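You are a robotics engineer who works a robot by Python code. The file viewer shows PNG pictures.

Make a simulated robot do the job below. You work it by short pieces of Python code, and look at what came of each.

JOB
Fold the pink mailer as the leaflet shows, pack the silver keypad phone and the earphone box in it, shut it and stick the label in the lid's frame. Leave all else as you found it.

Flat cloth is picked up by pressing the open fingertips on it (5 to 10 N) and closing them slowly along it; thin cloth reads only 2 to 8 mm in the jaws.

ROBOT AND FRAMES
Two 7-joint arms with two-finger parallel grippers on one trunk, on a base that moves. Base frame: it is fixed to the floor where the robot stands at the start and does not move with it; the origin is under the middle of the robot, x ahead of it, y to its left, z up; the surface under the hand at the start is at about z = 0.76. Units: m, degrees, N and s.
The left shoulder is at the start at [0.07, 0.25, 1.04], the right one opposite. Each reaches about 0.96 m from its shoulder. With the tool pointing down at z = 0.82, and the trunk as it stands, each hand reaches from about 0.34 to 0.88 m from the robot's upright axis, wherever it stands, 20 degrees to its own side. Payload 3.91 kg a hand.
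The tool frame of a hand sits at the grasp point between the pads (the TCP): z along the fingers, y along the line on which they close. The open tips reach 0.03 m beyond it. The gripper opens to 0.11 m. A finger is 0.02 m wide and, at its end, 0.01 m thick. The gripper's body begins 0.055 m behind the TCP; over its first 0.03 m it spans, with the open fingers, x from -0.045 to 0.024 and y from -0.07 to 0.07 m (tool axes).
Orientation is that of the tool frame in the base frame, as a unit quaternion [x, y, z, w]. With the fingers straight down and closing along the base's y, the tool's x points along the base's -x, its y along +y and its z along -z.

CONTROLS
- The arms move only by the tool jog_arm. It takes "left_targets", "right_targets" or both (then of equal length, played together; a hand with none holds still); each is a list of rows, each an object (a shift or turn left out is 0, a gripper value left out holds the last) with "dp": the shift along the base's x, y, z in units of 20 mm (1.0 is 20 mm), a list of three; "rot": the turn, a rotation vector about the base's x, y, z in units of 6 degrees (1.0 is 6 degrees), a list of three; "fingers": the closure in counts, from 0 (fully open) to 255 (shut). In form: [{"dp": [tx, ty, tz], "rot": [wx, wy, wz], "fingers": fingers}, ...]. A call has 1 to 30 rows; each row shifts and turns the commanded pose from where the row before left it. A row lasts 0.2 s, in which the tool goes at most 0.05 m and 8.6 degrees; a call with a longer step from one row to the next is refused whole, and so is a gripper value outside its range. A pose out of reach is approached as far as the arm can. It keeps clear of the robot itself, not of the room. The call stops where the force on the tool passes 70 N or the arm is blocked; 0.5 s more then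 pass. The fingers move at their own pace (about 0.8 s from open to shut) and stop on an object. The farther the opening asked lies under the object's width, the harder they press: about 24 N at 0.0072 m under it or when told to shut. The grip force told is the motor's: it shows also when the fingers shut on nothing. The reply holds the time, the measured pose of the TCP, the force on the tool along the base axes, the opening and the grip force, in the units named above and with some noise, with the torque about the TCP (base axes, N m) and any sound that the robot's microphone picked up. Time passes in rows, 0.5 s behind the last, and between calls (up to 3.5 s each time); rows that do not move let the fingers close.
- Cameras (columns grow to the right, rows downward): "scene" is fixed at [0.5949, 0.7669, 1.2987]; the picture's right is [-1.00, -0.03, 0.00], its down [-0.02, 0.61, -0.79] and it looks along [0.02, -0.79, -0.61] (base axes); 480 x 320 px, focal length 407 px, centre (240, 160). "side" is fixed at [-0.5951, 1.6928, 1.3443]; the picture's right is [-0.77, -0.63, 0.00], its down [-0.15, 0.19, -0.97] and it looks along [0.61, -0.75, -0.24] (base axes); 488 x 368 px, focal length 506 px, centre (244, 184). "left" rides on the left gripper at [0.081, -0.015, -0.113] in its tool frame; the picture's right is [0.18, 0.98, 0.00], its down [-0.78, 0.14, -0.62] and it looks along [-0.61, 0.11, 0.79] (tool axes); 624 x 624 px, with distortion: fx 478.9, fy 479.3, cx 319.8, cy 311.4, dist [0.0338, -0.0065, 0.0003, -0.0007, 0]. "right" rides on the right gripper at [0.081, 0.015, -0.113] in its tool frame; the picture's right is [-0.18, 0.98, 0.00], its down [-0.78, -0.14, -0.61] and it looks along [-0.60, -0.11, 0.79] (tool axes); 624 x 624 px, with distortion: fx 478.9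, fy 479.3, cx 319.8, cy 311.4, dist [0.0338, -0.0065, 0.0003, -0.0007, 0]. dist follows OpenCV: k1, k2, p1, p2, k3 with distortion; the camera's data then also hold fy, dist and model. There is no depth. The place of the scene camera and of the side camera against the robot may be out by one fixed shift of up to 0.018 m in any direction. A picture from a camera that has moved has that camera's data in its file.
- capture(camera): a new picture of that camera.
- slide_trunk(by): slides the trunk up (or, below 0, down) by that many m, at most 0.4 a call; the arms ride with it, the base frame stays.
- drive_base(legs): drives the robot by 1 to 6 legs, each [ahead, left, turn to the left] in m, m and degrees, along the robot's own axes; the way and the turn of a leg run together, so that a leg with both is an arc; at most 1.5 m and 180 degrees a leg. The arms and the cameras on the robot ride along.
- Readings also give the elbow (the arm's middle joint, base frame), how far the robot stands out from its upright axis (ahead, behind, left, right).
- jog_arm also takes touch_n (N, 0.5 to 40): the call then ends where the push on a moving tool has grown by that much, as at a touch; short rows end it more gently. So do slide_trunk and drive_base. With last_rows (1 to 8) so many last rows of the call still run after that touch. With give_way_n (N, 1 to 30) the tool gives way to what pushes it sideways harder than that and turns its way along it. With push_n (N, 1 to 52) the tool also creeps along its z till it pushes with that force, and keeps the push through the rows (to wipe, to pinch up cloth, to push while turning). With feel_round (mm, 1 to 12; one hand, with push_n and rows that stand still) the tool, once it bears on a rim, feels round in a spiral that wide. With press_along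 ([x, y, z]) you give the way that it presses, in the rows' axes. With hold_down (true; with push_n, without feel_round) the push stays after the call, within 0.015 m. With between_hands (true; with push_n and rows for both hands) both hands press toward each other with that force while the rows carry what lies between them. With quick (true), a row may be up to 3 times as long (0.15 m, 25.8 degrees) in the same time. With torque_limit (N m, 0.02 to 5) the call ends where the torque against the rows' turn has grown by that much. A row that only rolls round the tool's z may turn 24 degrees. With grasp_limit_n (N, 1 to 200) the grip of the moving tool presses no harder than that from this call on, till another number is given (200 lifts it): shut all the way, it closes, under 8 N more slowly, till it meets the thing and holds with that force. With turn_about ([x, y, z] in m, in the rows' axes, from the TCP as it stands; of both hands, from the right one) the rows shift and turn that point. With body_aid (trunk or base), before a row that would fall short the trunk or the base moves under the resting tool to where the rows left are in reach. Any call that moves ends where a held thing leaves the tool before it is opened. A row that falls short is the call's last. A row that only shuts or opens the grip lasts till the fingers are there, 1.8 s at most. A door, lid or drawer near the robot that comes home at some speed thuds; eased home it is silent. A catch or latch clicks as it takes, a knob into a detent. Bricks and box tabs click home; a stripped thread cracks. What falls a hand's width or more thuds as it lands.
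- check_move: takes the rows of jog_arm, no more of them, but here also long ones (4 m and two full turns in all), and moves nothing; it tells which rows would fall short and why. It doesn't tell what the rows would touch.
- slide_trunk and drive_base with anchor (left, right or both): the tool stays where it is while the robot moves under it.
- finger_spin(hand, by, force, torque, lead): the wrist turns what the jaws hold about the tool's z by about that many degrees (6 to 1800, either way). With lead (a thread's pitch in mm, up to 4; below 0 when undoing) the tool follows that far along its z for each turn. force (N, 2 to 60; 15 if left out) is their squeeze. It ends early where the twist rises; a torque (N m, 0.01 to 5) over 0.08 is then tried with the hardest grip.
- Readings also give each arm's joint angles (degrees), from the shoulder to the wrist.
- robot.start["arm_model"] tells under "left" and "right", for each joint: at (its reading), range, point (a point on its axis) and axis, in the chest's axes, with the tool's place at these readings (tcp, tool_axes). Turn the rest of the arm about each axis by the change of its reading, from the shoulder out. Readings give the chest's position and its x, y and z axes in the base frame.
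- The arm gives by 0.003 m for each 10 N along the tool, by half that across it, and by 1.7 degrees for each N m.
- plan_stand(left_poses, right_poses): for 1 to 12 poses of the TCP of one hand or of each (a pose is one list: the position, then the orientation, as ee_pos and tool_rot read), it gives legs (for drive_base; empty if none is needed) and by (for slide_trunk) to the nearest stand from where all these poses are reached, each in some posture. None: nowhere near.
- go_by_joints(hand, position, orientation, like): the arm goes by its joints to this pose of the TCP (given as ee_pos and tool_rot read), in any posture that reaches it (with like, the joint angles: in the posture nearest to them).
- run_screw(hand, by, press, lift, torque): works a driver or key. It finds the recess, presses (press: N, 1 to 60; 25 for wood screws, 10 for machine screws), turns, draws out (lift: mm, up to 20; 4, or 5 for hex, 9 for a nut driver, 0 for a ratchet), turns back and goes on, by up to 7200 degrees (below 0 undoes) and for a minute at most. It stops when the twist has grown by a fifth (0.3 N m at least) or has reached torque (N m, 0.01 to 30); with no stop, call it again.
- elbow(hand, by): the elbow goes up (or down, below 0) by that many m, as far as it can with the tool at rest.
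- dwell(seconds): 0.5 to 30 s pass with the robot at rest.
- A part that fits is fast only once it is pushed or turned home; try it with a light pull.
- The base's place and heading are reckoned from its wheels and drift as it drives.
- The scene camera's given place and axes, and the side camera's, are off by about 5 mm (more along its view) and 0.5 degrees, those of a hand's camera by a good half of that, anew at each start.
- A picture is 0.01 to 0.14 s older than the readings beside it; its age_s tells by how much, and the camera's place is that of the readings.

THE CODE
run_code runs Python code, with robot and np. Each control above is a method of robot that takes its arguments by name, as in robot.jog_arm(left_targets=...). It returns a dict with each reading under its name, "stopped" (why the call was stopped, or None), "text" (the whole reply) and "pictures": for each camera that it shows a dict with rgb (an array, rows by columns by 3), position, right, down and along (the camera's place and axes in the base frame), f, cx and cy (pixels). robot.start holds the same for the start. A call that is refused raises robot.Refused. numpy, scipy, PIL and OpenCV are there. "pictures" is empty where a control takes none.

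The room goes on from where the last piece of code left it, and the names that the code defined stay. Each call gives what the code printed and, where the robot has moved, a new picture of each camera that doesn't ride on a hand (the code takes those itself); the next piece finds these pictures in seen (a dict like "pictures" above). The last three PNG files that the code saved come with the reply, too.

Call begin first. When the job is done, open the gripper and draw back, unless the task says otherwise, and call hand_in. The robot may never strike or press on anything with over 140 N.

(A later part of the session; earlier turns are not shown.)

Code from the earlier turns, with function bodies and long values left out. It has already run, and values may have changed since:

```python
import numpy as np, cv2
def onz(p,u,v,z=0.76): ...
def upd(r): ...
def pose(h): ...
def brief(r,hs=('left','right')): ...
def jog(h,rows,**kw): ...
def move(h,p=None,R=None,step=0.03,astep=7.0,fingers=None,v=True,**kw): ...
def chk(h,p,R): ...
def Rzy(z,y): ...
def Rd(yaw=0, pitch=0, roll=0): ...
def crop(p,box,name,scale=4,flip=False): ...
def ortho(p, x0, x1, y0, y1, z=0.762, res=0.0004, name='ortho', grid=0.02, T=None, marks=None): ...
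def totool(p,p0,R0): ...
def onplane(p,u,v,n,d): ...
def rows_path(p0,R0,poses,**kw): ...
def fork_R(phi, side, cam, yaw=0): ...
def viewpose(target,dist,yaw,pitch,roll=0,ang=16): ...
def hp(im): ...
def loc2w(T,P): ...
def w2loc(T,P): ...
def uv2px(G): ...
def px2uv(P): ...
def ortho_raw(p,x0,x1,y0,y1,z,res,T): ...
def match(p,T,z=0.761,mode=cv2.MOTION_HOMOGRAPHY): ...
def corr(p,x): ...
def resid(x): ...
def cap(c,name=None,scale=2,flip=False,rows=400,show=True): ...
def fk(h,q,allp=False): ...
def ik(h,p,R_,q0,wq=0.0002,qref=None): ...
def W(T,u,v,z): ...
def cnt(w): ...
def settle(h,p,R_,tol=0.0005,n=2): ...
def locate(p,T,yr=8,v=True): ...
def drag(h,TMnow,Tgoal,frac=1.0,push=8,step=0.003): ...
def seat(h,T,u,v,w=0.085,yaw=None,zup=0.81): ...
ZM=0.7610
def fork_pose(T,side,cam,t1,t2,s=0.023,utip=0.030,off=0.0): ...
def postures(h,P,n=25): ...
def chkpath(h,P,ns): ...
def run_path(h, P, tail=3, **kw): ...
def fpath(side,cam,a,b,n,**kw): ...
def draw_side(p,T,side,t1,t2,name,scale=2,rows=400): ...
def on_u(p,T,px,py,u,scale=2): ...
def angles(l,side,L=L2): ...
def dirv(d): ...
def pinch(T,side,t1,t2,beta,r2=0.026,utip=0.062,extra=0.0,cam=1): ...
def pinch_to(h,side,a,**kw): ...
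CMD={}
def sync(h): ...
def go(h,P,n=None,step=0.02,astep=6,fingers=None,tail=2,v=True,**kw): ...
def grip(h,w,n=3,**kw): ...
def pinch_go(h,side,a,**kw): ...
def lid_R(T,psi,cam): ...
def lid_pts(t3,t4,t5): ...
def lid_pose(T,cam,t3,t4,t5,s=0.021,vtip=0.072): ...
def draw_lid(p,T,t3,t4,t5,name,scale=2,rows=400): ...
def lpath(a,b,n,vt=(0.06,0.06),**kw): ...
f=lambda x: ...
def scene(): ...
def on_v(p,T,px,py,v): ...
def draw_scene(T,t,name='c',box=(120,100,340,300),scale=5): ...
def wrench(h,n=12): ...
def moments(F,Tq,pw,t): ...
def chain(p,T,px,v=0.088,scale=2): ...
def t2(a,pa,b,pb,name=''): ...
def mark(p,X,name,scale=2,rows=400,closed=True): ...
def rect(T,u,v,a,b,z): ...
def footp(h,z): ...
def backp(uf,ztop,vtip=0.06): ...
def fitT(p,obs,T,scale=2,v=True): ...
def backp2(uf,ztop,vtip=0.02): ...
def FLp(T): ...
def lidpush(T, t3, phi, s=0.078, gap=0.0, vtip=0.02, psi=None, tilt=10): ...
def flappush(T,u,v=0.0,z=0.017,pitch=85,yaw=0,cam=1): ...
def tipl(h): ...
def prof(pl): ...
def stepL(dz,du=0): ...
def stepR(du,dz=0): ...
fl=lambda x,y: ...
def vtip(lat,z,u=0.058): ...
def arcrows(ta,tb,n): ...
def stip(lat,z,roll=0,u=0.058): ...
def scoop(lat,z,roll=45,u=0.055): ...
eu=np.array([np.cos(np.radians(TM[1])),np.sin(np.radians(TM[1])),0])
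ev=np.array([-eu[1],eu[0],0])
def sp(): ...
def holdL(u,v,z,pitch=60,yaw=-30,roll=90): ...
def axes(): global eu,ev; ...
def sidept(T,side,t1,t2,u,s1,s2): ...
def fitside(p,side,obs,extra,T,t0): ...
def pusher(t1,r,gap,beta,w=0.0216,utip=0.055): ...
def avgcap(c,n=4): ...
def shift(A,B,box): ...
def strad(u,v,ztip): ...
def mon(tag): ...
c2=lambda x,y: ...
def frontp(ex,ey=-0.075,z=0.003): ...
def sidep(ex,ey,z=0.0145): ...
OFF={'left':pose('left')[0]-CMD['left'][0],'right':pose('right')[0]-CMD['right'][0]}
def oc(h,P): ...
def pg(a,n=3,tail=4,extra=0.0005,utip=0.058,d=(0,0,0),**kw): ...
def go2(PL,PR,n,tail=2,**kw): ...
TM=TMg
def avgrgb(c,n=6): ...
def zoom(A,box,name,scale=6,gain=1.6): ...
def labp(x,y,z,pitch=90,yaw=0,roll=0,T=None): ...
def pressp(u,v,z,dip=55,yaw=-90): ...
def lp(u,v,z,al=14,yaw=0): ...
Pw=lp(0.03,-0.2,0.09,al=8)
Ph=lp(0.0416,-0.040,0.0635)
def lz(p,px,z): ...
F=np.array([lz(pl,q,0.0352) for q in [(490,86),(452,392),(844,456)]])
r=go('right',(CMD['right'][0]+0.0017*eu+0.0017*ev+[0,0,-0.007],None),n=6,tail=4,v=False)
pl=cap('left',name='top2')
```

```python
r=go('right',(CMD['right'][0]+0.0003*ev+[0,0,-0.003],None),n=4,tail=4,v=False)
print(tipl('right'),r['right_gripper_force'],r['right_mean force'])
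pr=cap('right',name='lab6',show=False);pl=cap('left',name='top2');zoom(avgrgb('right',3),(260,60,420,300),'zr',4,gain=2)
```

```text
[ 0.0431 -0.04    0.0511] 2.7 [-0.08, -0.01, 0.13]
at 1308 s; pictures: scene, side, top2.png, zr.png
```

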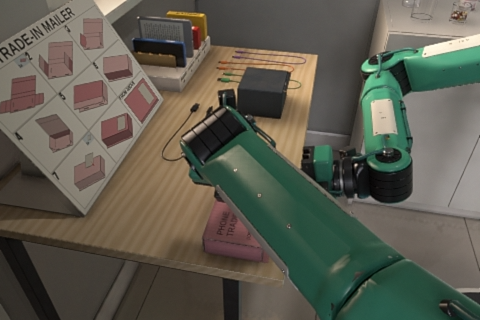

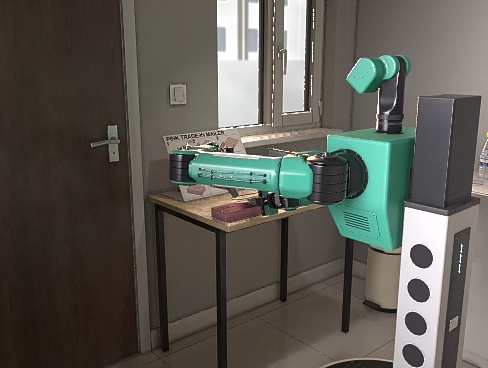

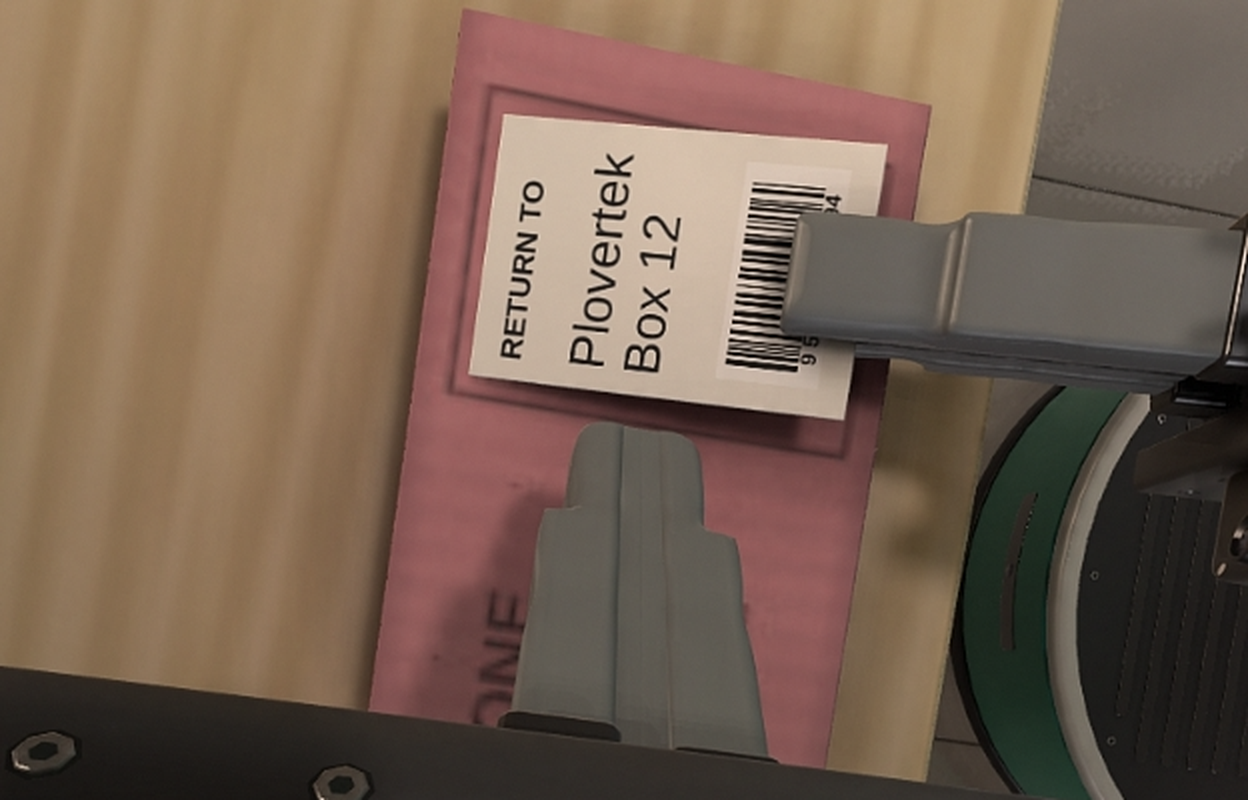

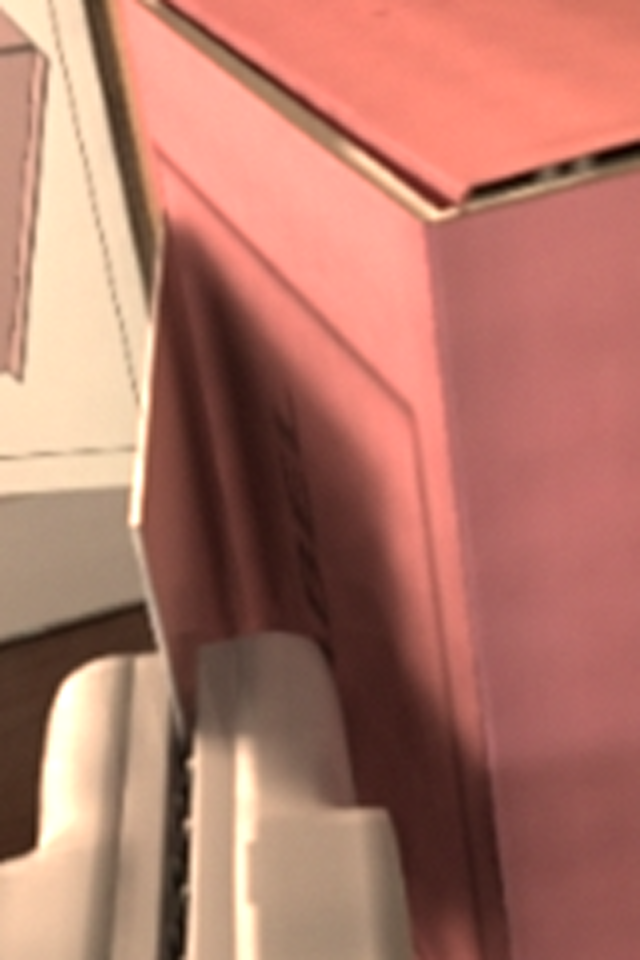

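```python
OFF['left']=pose('left')[0]-CMD['left'][0];print(OFF['left'])
r=go('left',oc('left',pressp(0.102,-0.02,0.072)),n=4,tail=0,v=False)
r=go('left',oc('left',pressp(0.103,-0.051,0.050)),n=6,tail=4,v=False)
print(tipl('left'),tipl('right'),r['left_mean force'])
pl=cap('left',name='top2');pr=cap('right',name='lab6')
```

```text
[ 0.0044 -0.0014 -0.0016]
[ 0.1027 -0.0538  0.049 ] [ 0.0432 -0.0402  0.0511] [0.09, 0.27, -0.05]
at 1312 s; pictures: scene, side, top2.png, lab6.png
```

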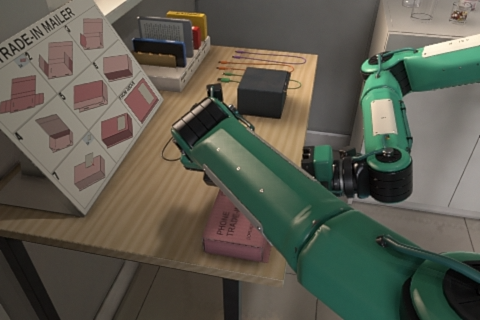

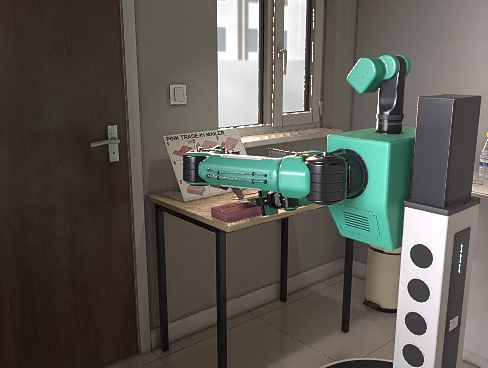

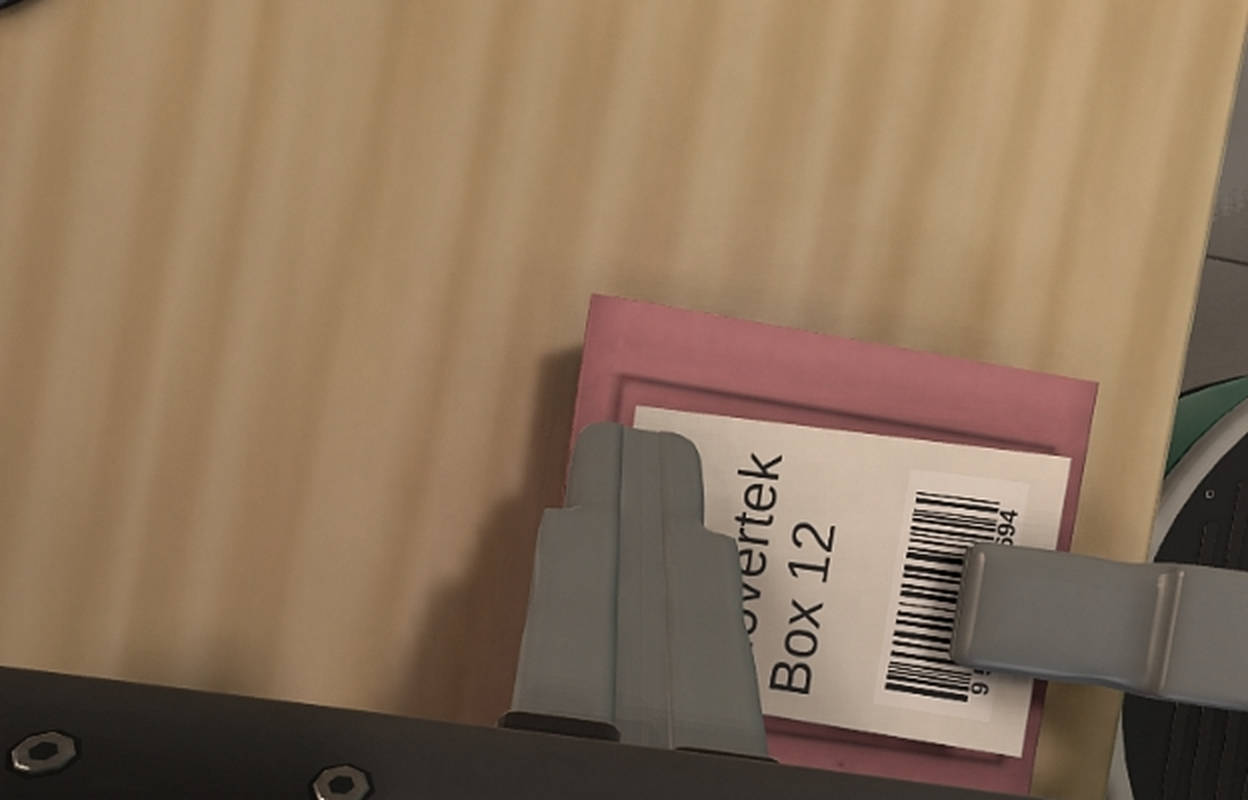

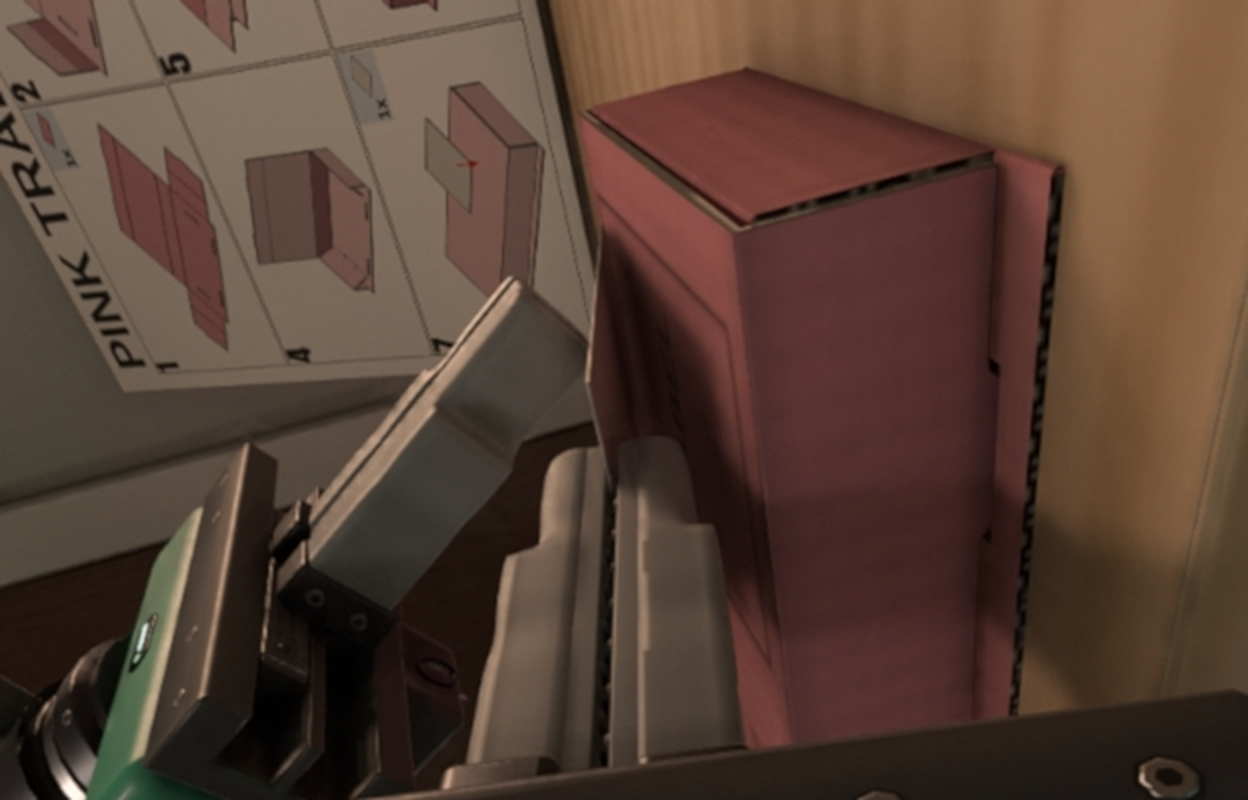

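```python
r=go('left',(CMD['left'][0]+0.002*ev+[0,0,-0.003],None),n=3,tail=3,v=False);print(tipl('left'),r['left_mean force'])
r=jog('left',[{}]*12,push_n=3,press_along=[0,0,-1],hold_down=True);brief(r);CMD['left']=pose('left');print(tipl('left'),r.get('left_mean force'),r.get('right_mean force'))
pl=cap('left',name='top2');pr=cap('right',name='lab6')
```

```text
[ 0.1011 -0.0511  0.047 ] [-0.04, -0.24, 0.16]
t=1315.7 stopped=None
 left: p=[0.6336, 0.2126, 0.8286] z=[-0.095 -0.57  -0.816] y=[-0.985  0.173 -0.006] F=[-0.8, 0.1, 2.8] T=[-0.02, 0.04, 0.01] w=0.0 g=18.7
 right: p=[0.5449, 0.2222, 0.8192] z=[ 0.954 -0.168 -0.25 ] y=[-0.246  0.044 -0.968] F=[0.3, -1.0, 0.5] T=[-0.02, 0.02, 0.05] w=0.0002 g=1.8
 left joints allow a turn about the tool's z of: [120.0, -250.0]
[ 0.1032 -0.0515  0.0431] [-0.23, -0.21, 2.25] [0.38, 0.09, -0.91]
at 1316 s; pictures: scene, side, top2.png, lab6.png
```

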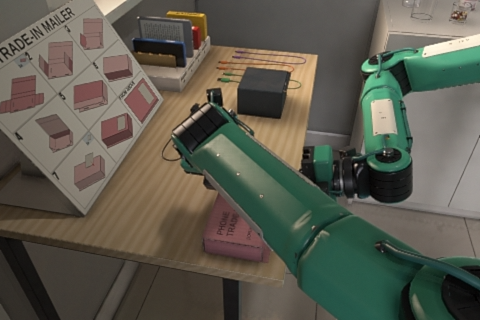

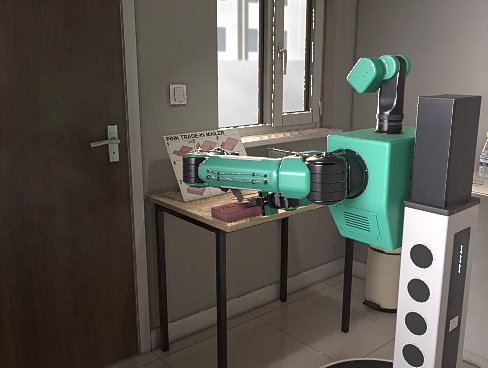

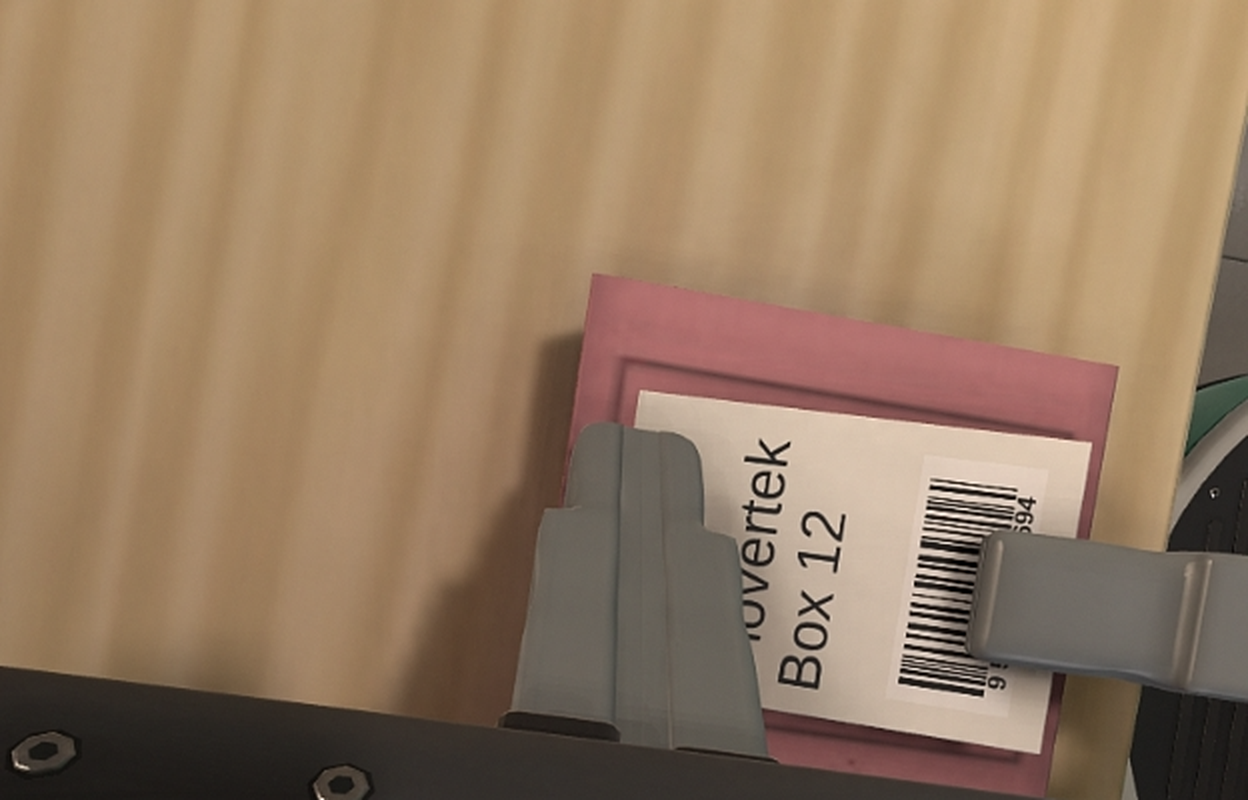

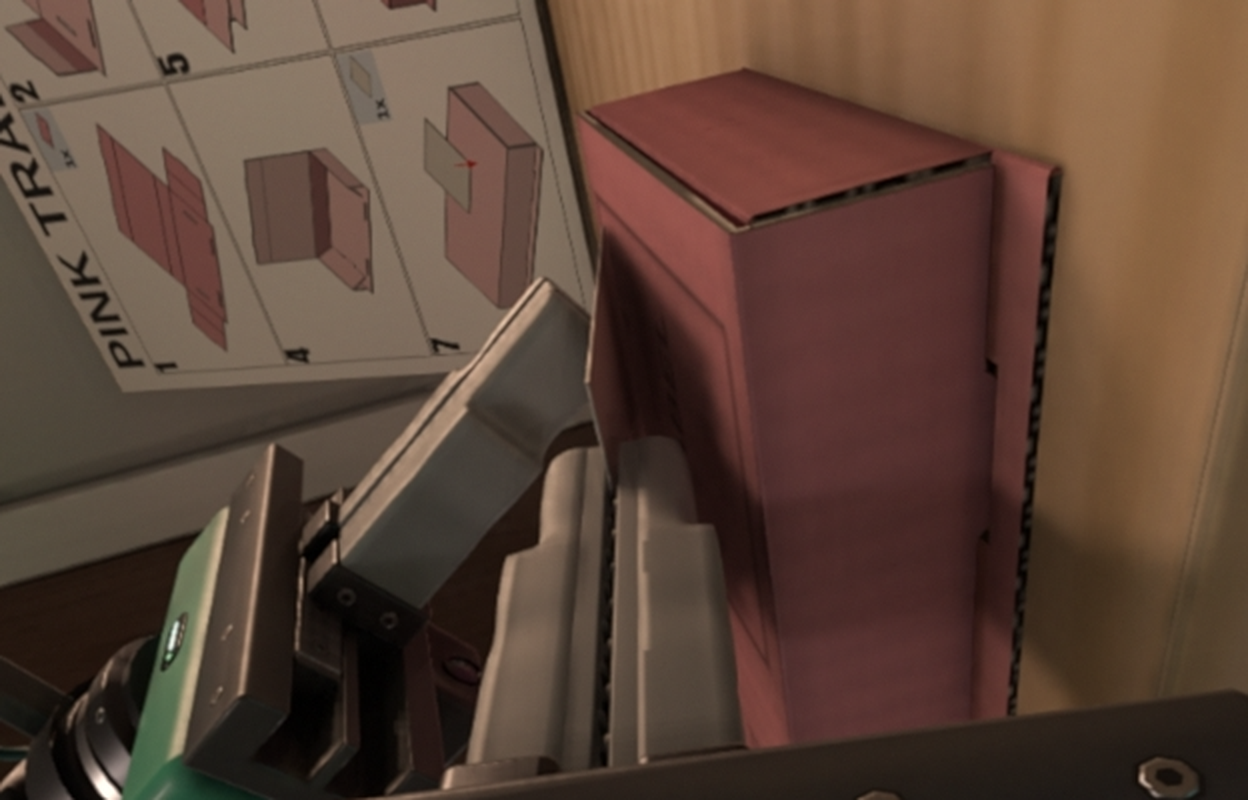

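```python
r=jog('right',[{'fingers':cnt(0.006)},{},{},{}]);brief(r)
r=go('right',(CMD['right'][0]-0.008*eu,None),n=5,tail=2,v=False);print(r['left_mean force'],r['right_mean force'])
pl=cap('left',name='top2');pr=cap('right',name='lab6')
```

```text
t=1316.9 stopped=None
 left: p=[0.6336, 0.2127, 0.8283] z=[-0.095 -0.57  -0.816] y=[-0.985  0.173 -0.006] F=[0.3, -0.5, 3.1] T=[0.0, 0.03, -0.01] w=0.0 g=18.9
 right: p=[0.5447, 0.2222, 0.8192] z=[ 0.953 -0.17  -0.25 ] y=[-0.246  0.043 -0.968] F=[-0.1, -1.2, -0.3] T=[-0.01, -0.03, 0.0] w=0.0067 g=0.4
 right joints allow a turn about the tool's z of: [200.0, -230.0]
[0.29, 0.1, 2.55] [-0.05, -0.03, -0.32]
at 1318 s; pictures: scene, side, top2.png, lab6.png
```

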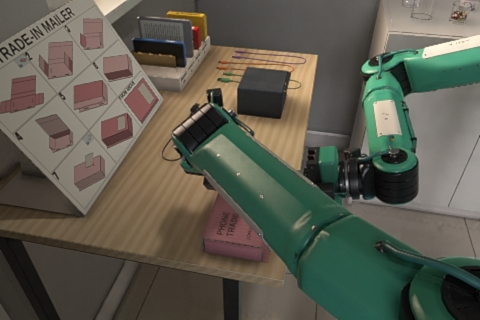

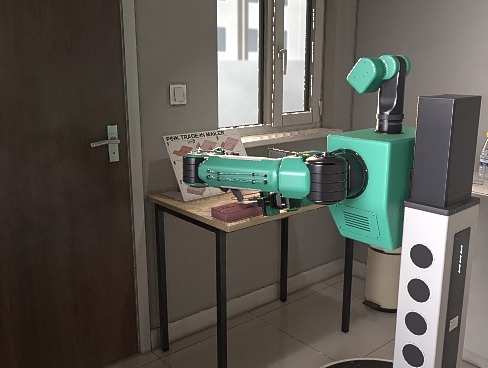

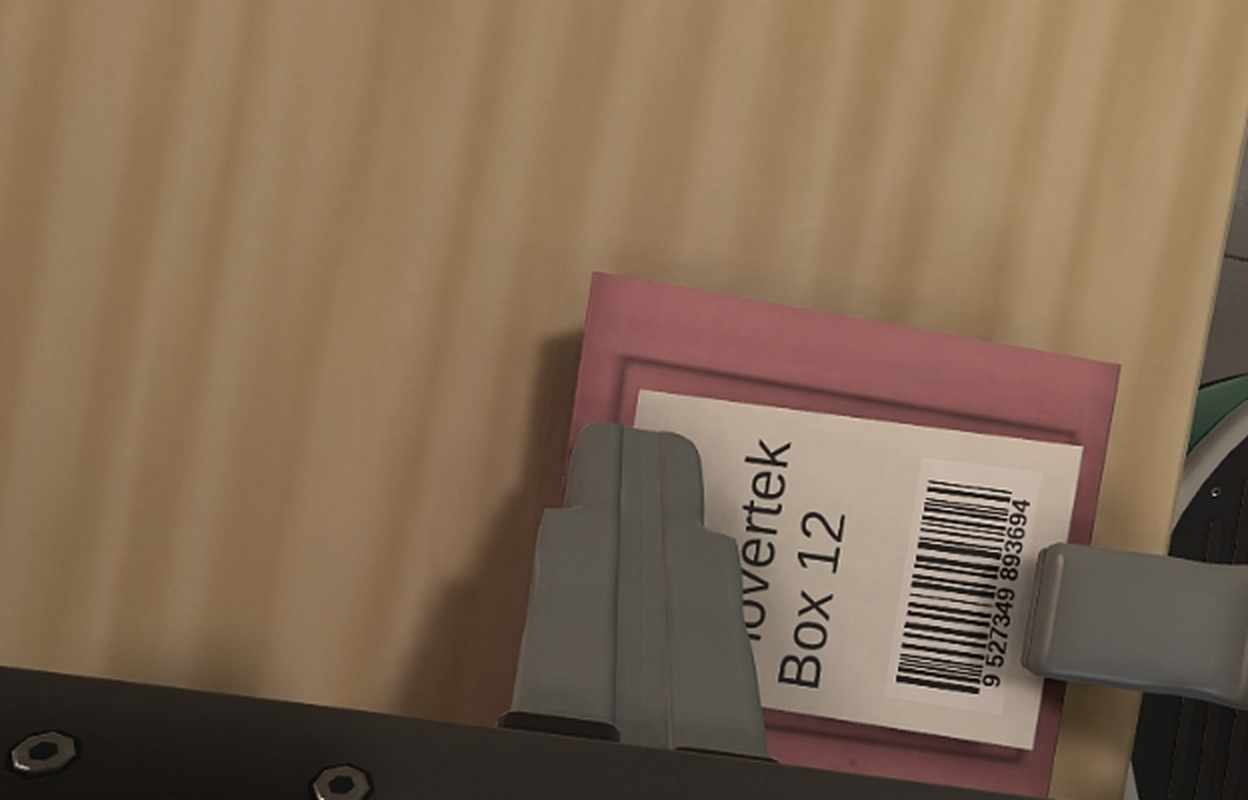

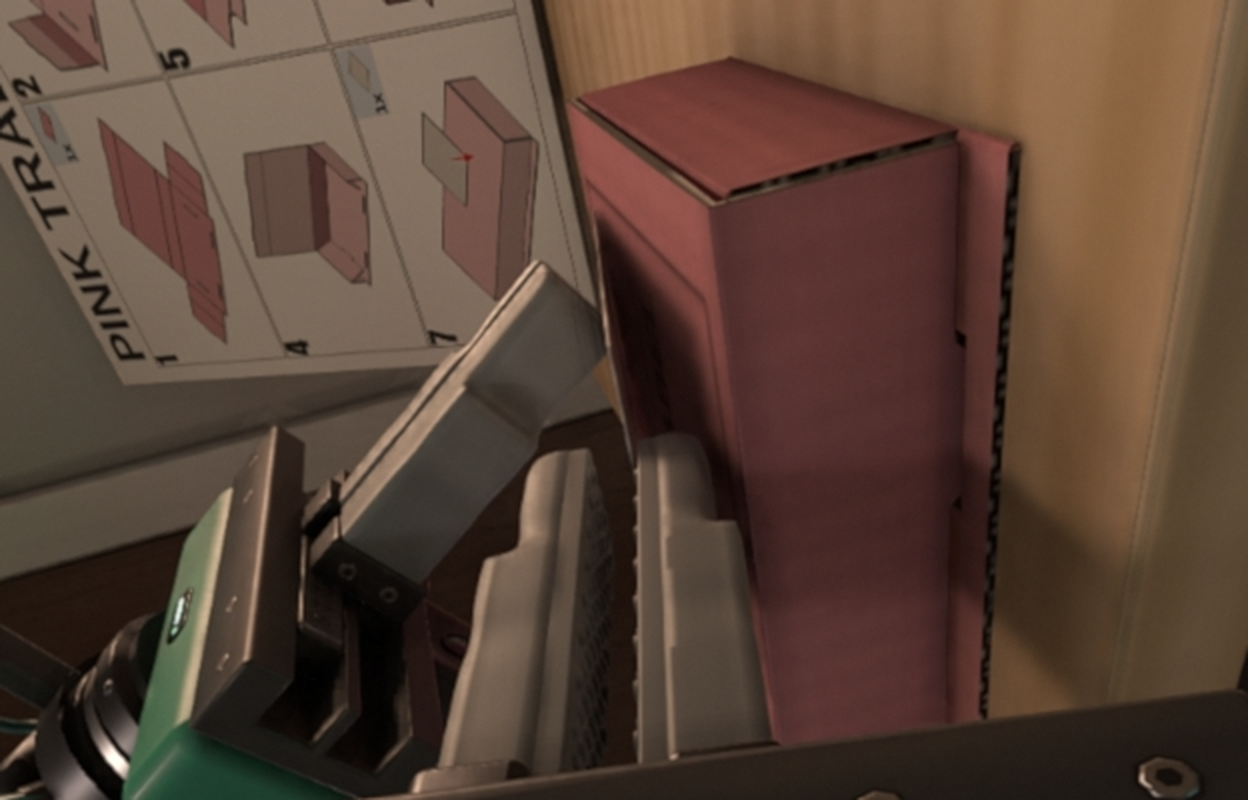

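```python
r=go('right',(CMD['right'][0]-0.014*eu,None),n=9,tail=2,v=False);print(r['left_mean force'],r['right_mean force'],[l for l in r['text'].split('\n') if 'heard' in l])
r=go('right',(CMD['right'][0]-0.025*eu+[0,0,0.004],None),n=4,tail=3,v=False);print(r['left_mean force'],r['right_mean force'],tipl('left'))
pl=cap('left',name='top2');pr=cap('right',name='lab6')
```

```text
[0.05, 0.18, 2.6] [0.43, 0.37, -0.19] []
[-0.18, 0.04, 3.16] [-0.27, 0.04, 0.07] [ 0.1024 -0.0509  0.0409]
at 1322 s; pictures: scene, side, top2.png, lab6.png
```

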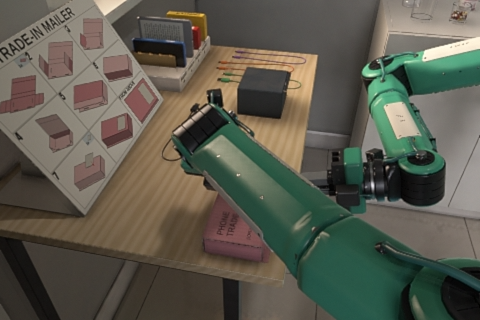

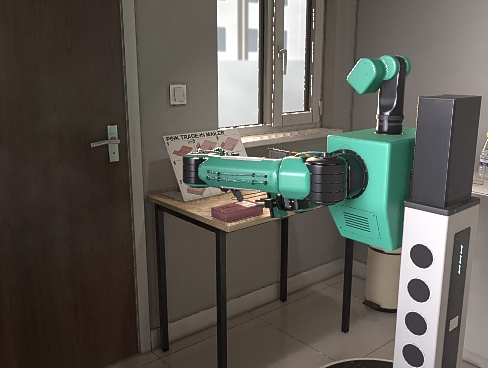

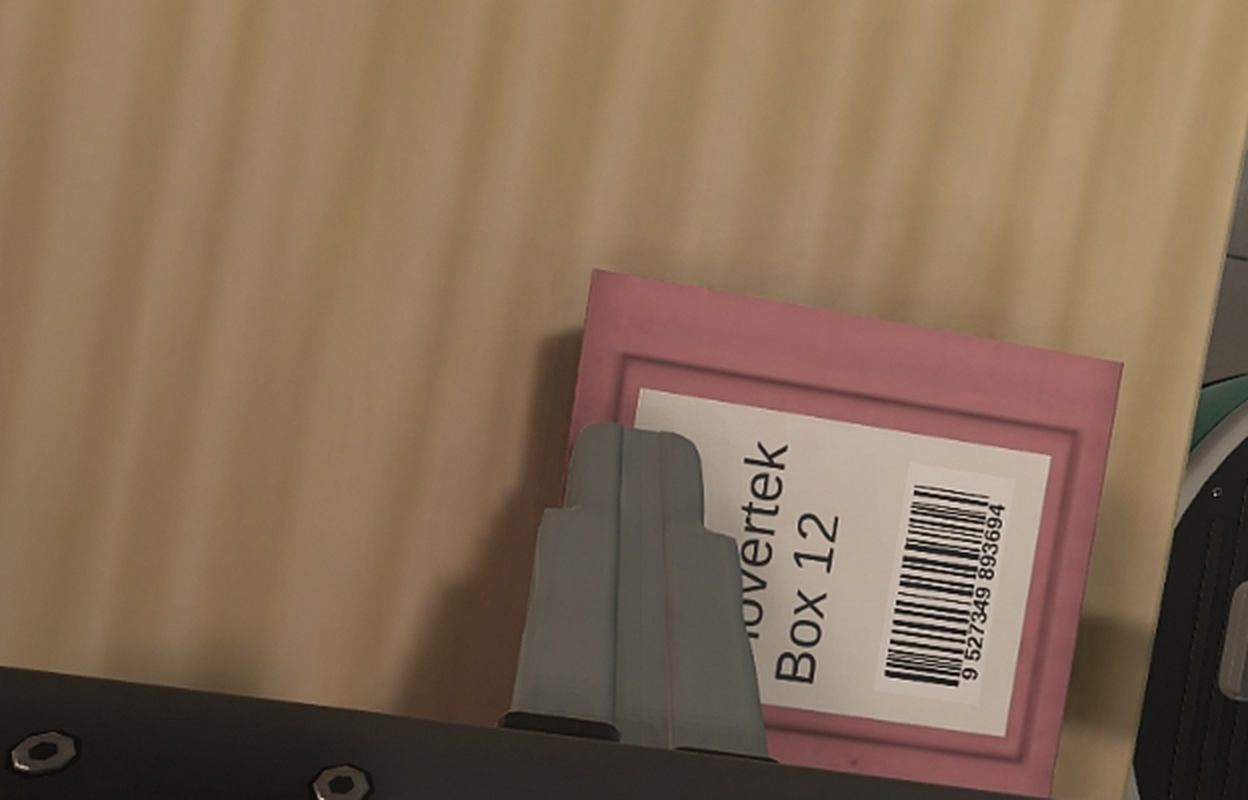

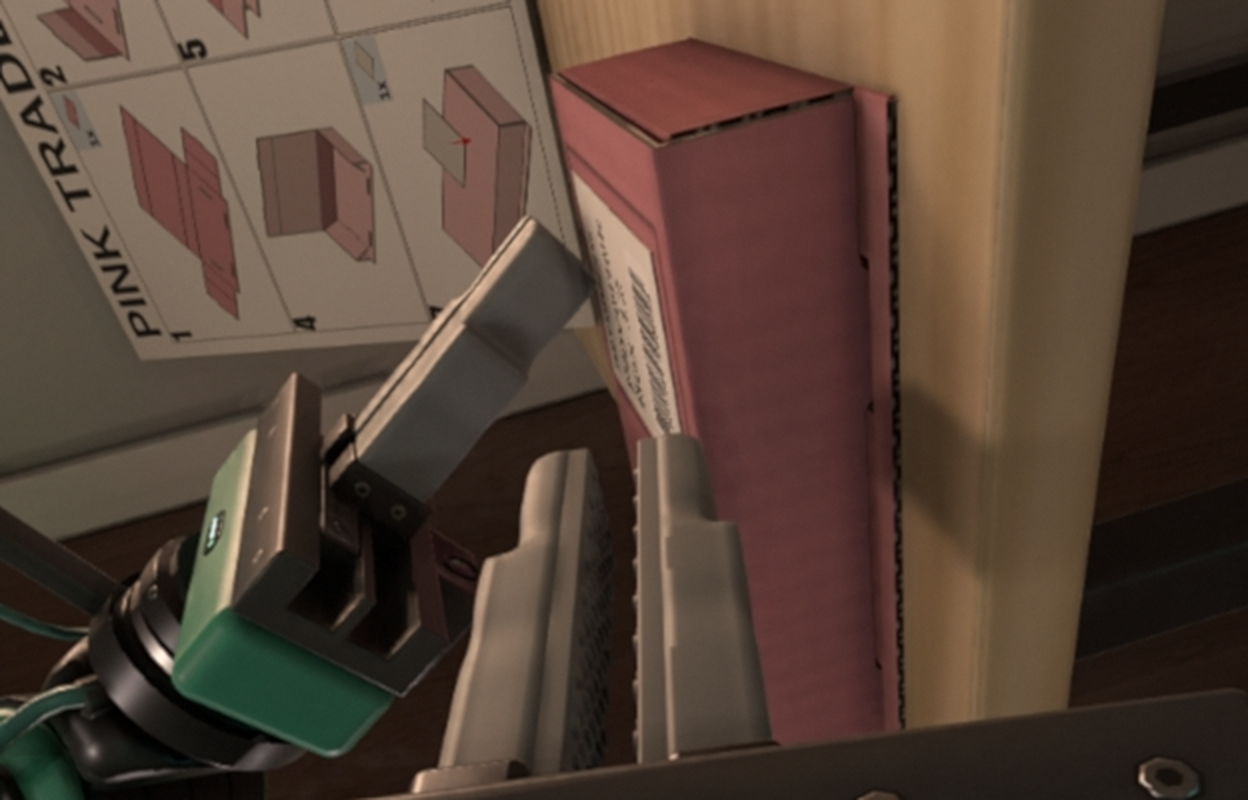

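```python
def press(f,n=10):
    r=jog('left',[{}]*n,push_n=f,press_along=[0,0,-1]);CMD['left']=pose('left')
    print(r['t'],'tip',tipl('left'),'F',r['left_contact_force'],r.get('left_mean force'),r['stopped'],[l for l in r['text'].split('\n') if 'heard' in l]);return r
def lift(dz=0.008):
    sync('left');return go('left',(CMD['left'][0]+[0,0,dz],None),n=6,tail=1,v=False)
r=press(6,8);r=lift()
OFF['left']=pose('left')[0]-CMD['left'][0]
r=go('left',oc('left',pressp(0.0645,-0.051,0.048)),n=4,tail=2,v=False)
pl=cap('left',name='top1')
r=go('left',(CMD['left'][0]+[0,0,-0.004],None),n=3,tail=1,v=False)
r=press(10,16)
pl=cap('left',name='top2');pr=cap('right',name='lab6')
```

```text
1324.0 tip [ 0.1024 -0.0509  0.0406] F [-0.4, 0.8, 5.1] [-0.04, 0.01, 5.62] None []
1331.6 tip [ 0.0642 -0.0522  0.0413] F [-0.7, 1.2, 11.7] [-1.37, 0.96, 9.49] None []
at 1332 s; pictures: scene, side, top1.png, top2.png, lab6.png
```

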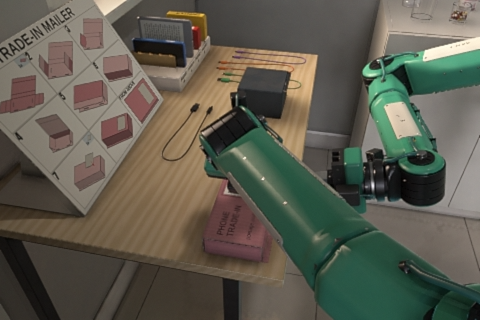

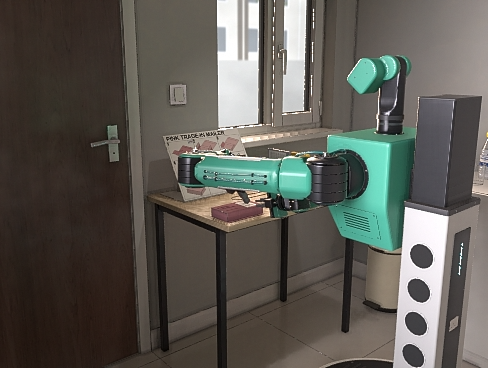

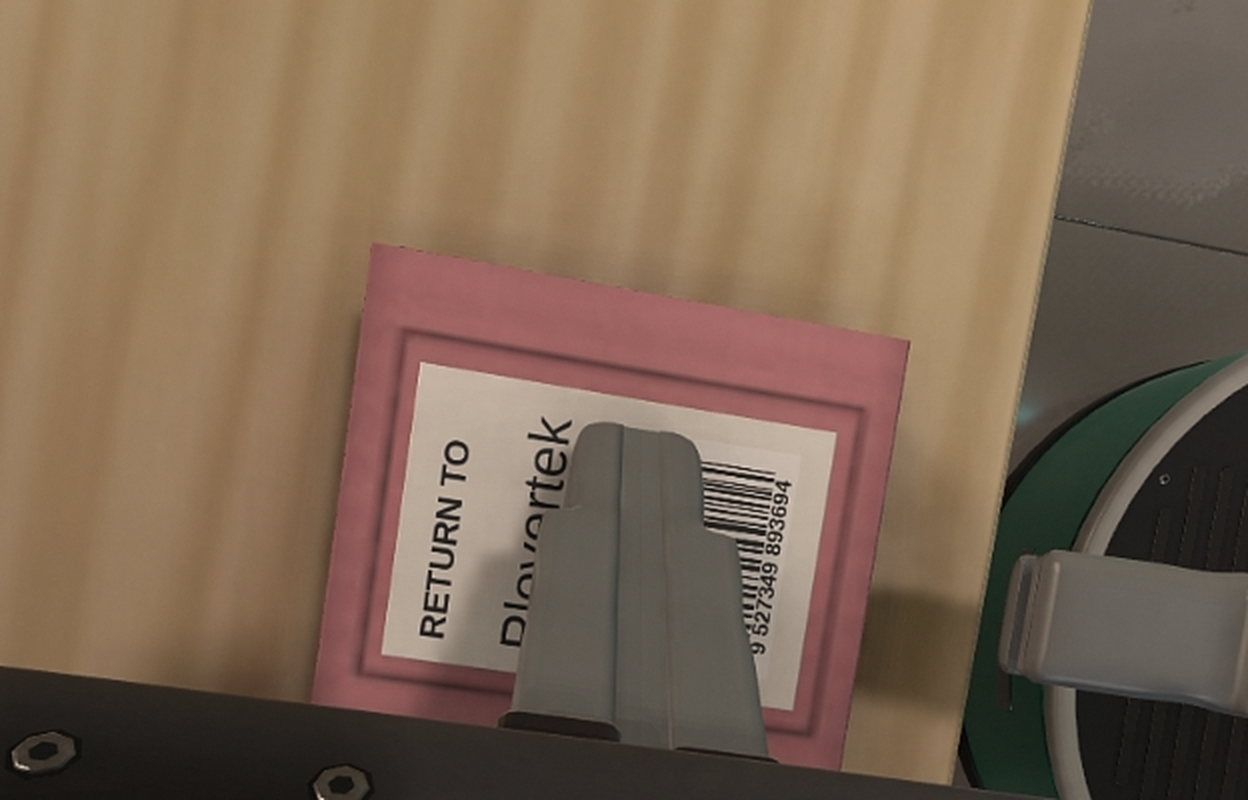

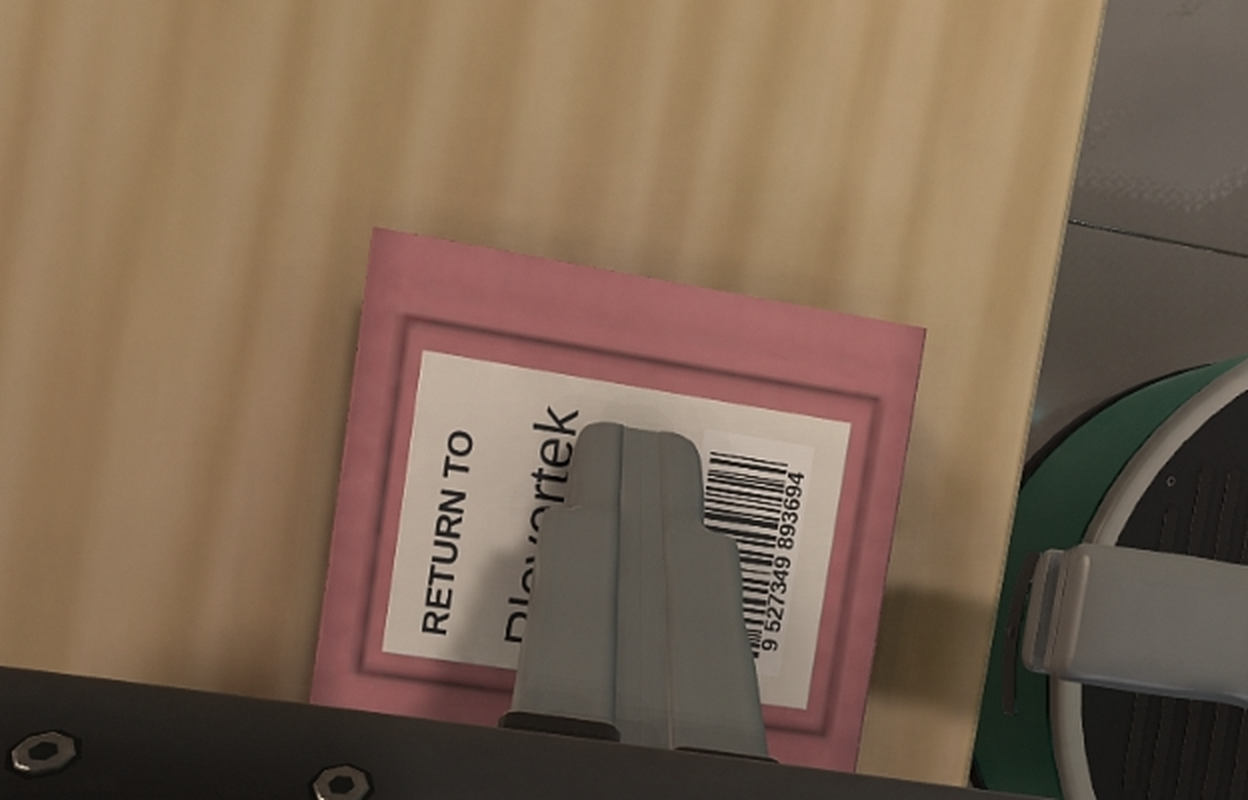

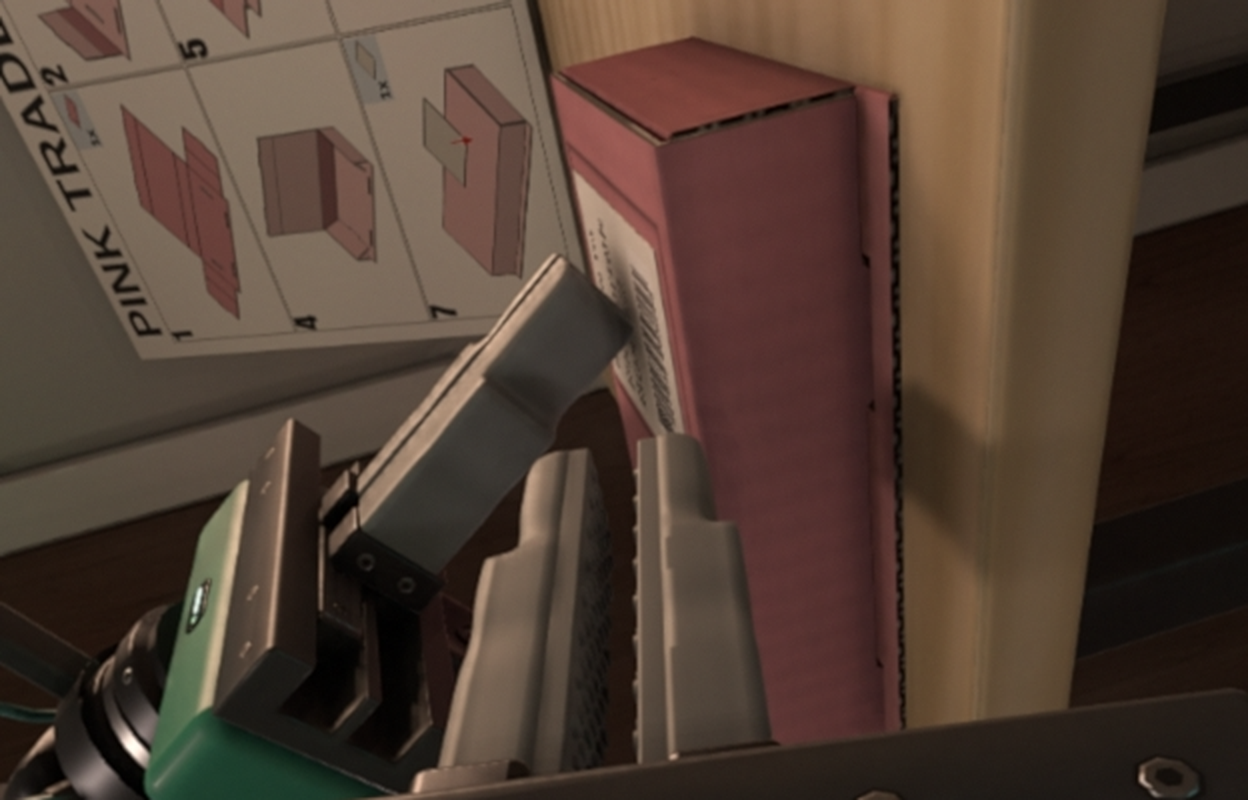

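```python
r=lift()
OFF['left']=pose('left')[0]-CMD['left'][0]
r=go('left',oc('left',pressp(0.039,-0.051,0.048)),n=4,tail=1,v=False)
r=go('left',(CMD['left'][0]+[0,0,-0.004],None),n=3,tail=1,v=False)
r=press(8,14)
r=lift()
r=go('left',oc('left',pressp(0.0645,-0.051,0.048)),n=4,tail=2,v=False)
r=go('left',(CMD['left'][0]+[0,0,-0.004],None),n=3,tail=1,v=False)
r=press(2.5,12)
pa=cap('left',name='top1')
rows=[{'dp':list(map(float,-0.0004*ev/0.02))}]*8+[{}]*2
r=jog('left',rows,push_n=2.5,press_along=[0,0,-1]);print(tipl('left'),r['left_contact_force'],r.get('left_mean force'))
pb=cap('left',name='top2');pr=cap('right',name='lab6')
```

```text
1338.9 tip [ 0.0385 -0.0491  0.0405] F [-0.4, 0.1, 7.7] [-0.57, 0.6, 7.1] None []
1346.0 tip [ 0.0642 -0.0515  0.0418] F [0.2, 0.5, 1.8] [-0.11, -0.02, 1.39] None []
[ 0.0632 -0.0557  0.0415] [0.6, 0.8, 2.8] [-0.26, 1.09, 2.09]
at 1348 s; pictures: scene, side, top1.png, top2.png, lab6.png
```

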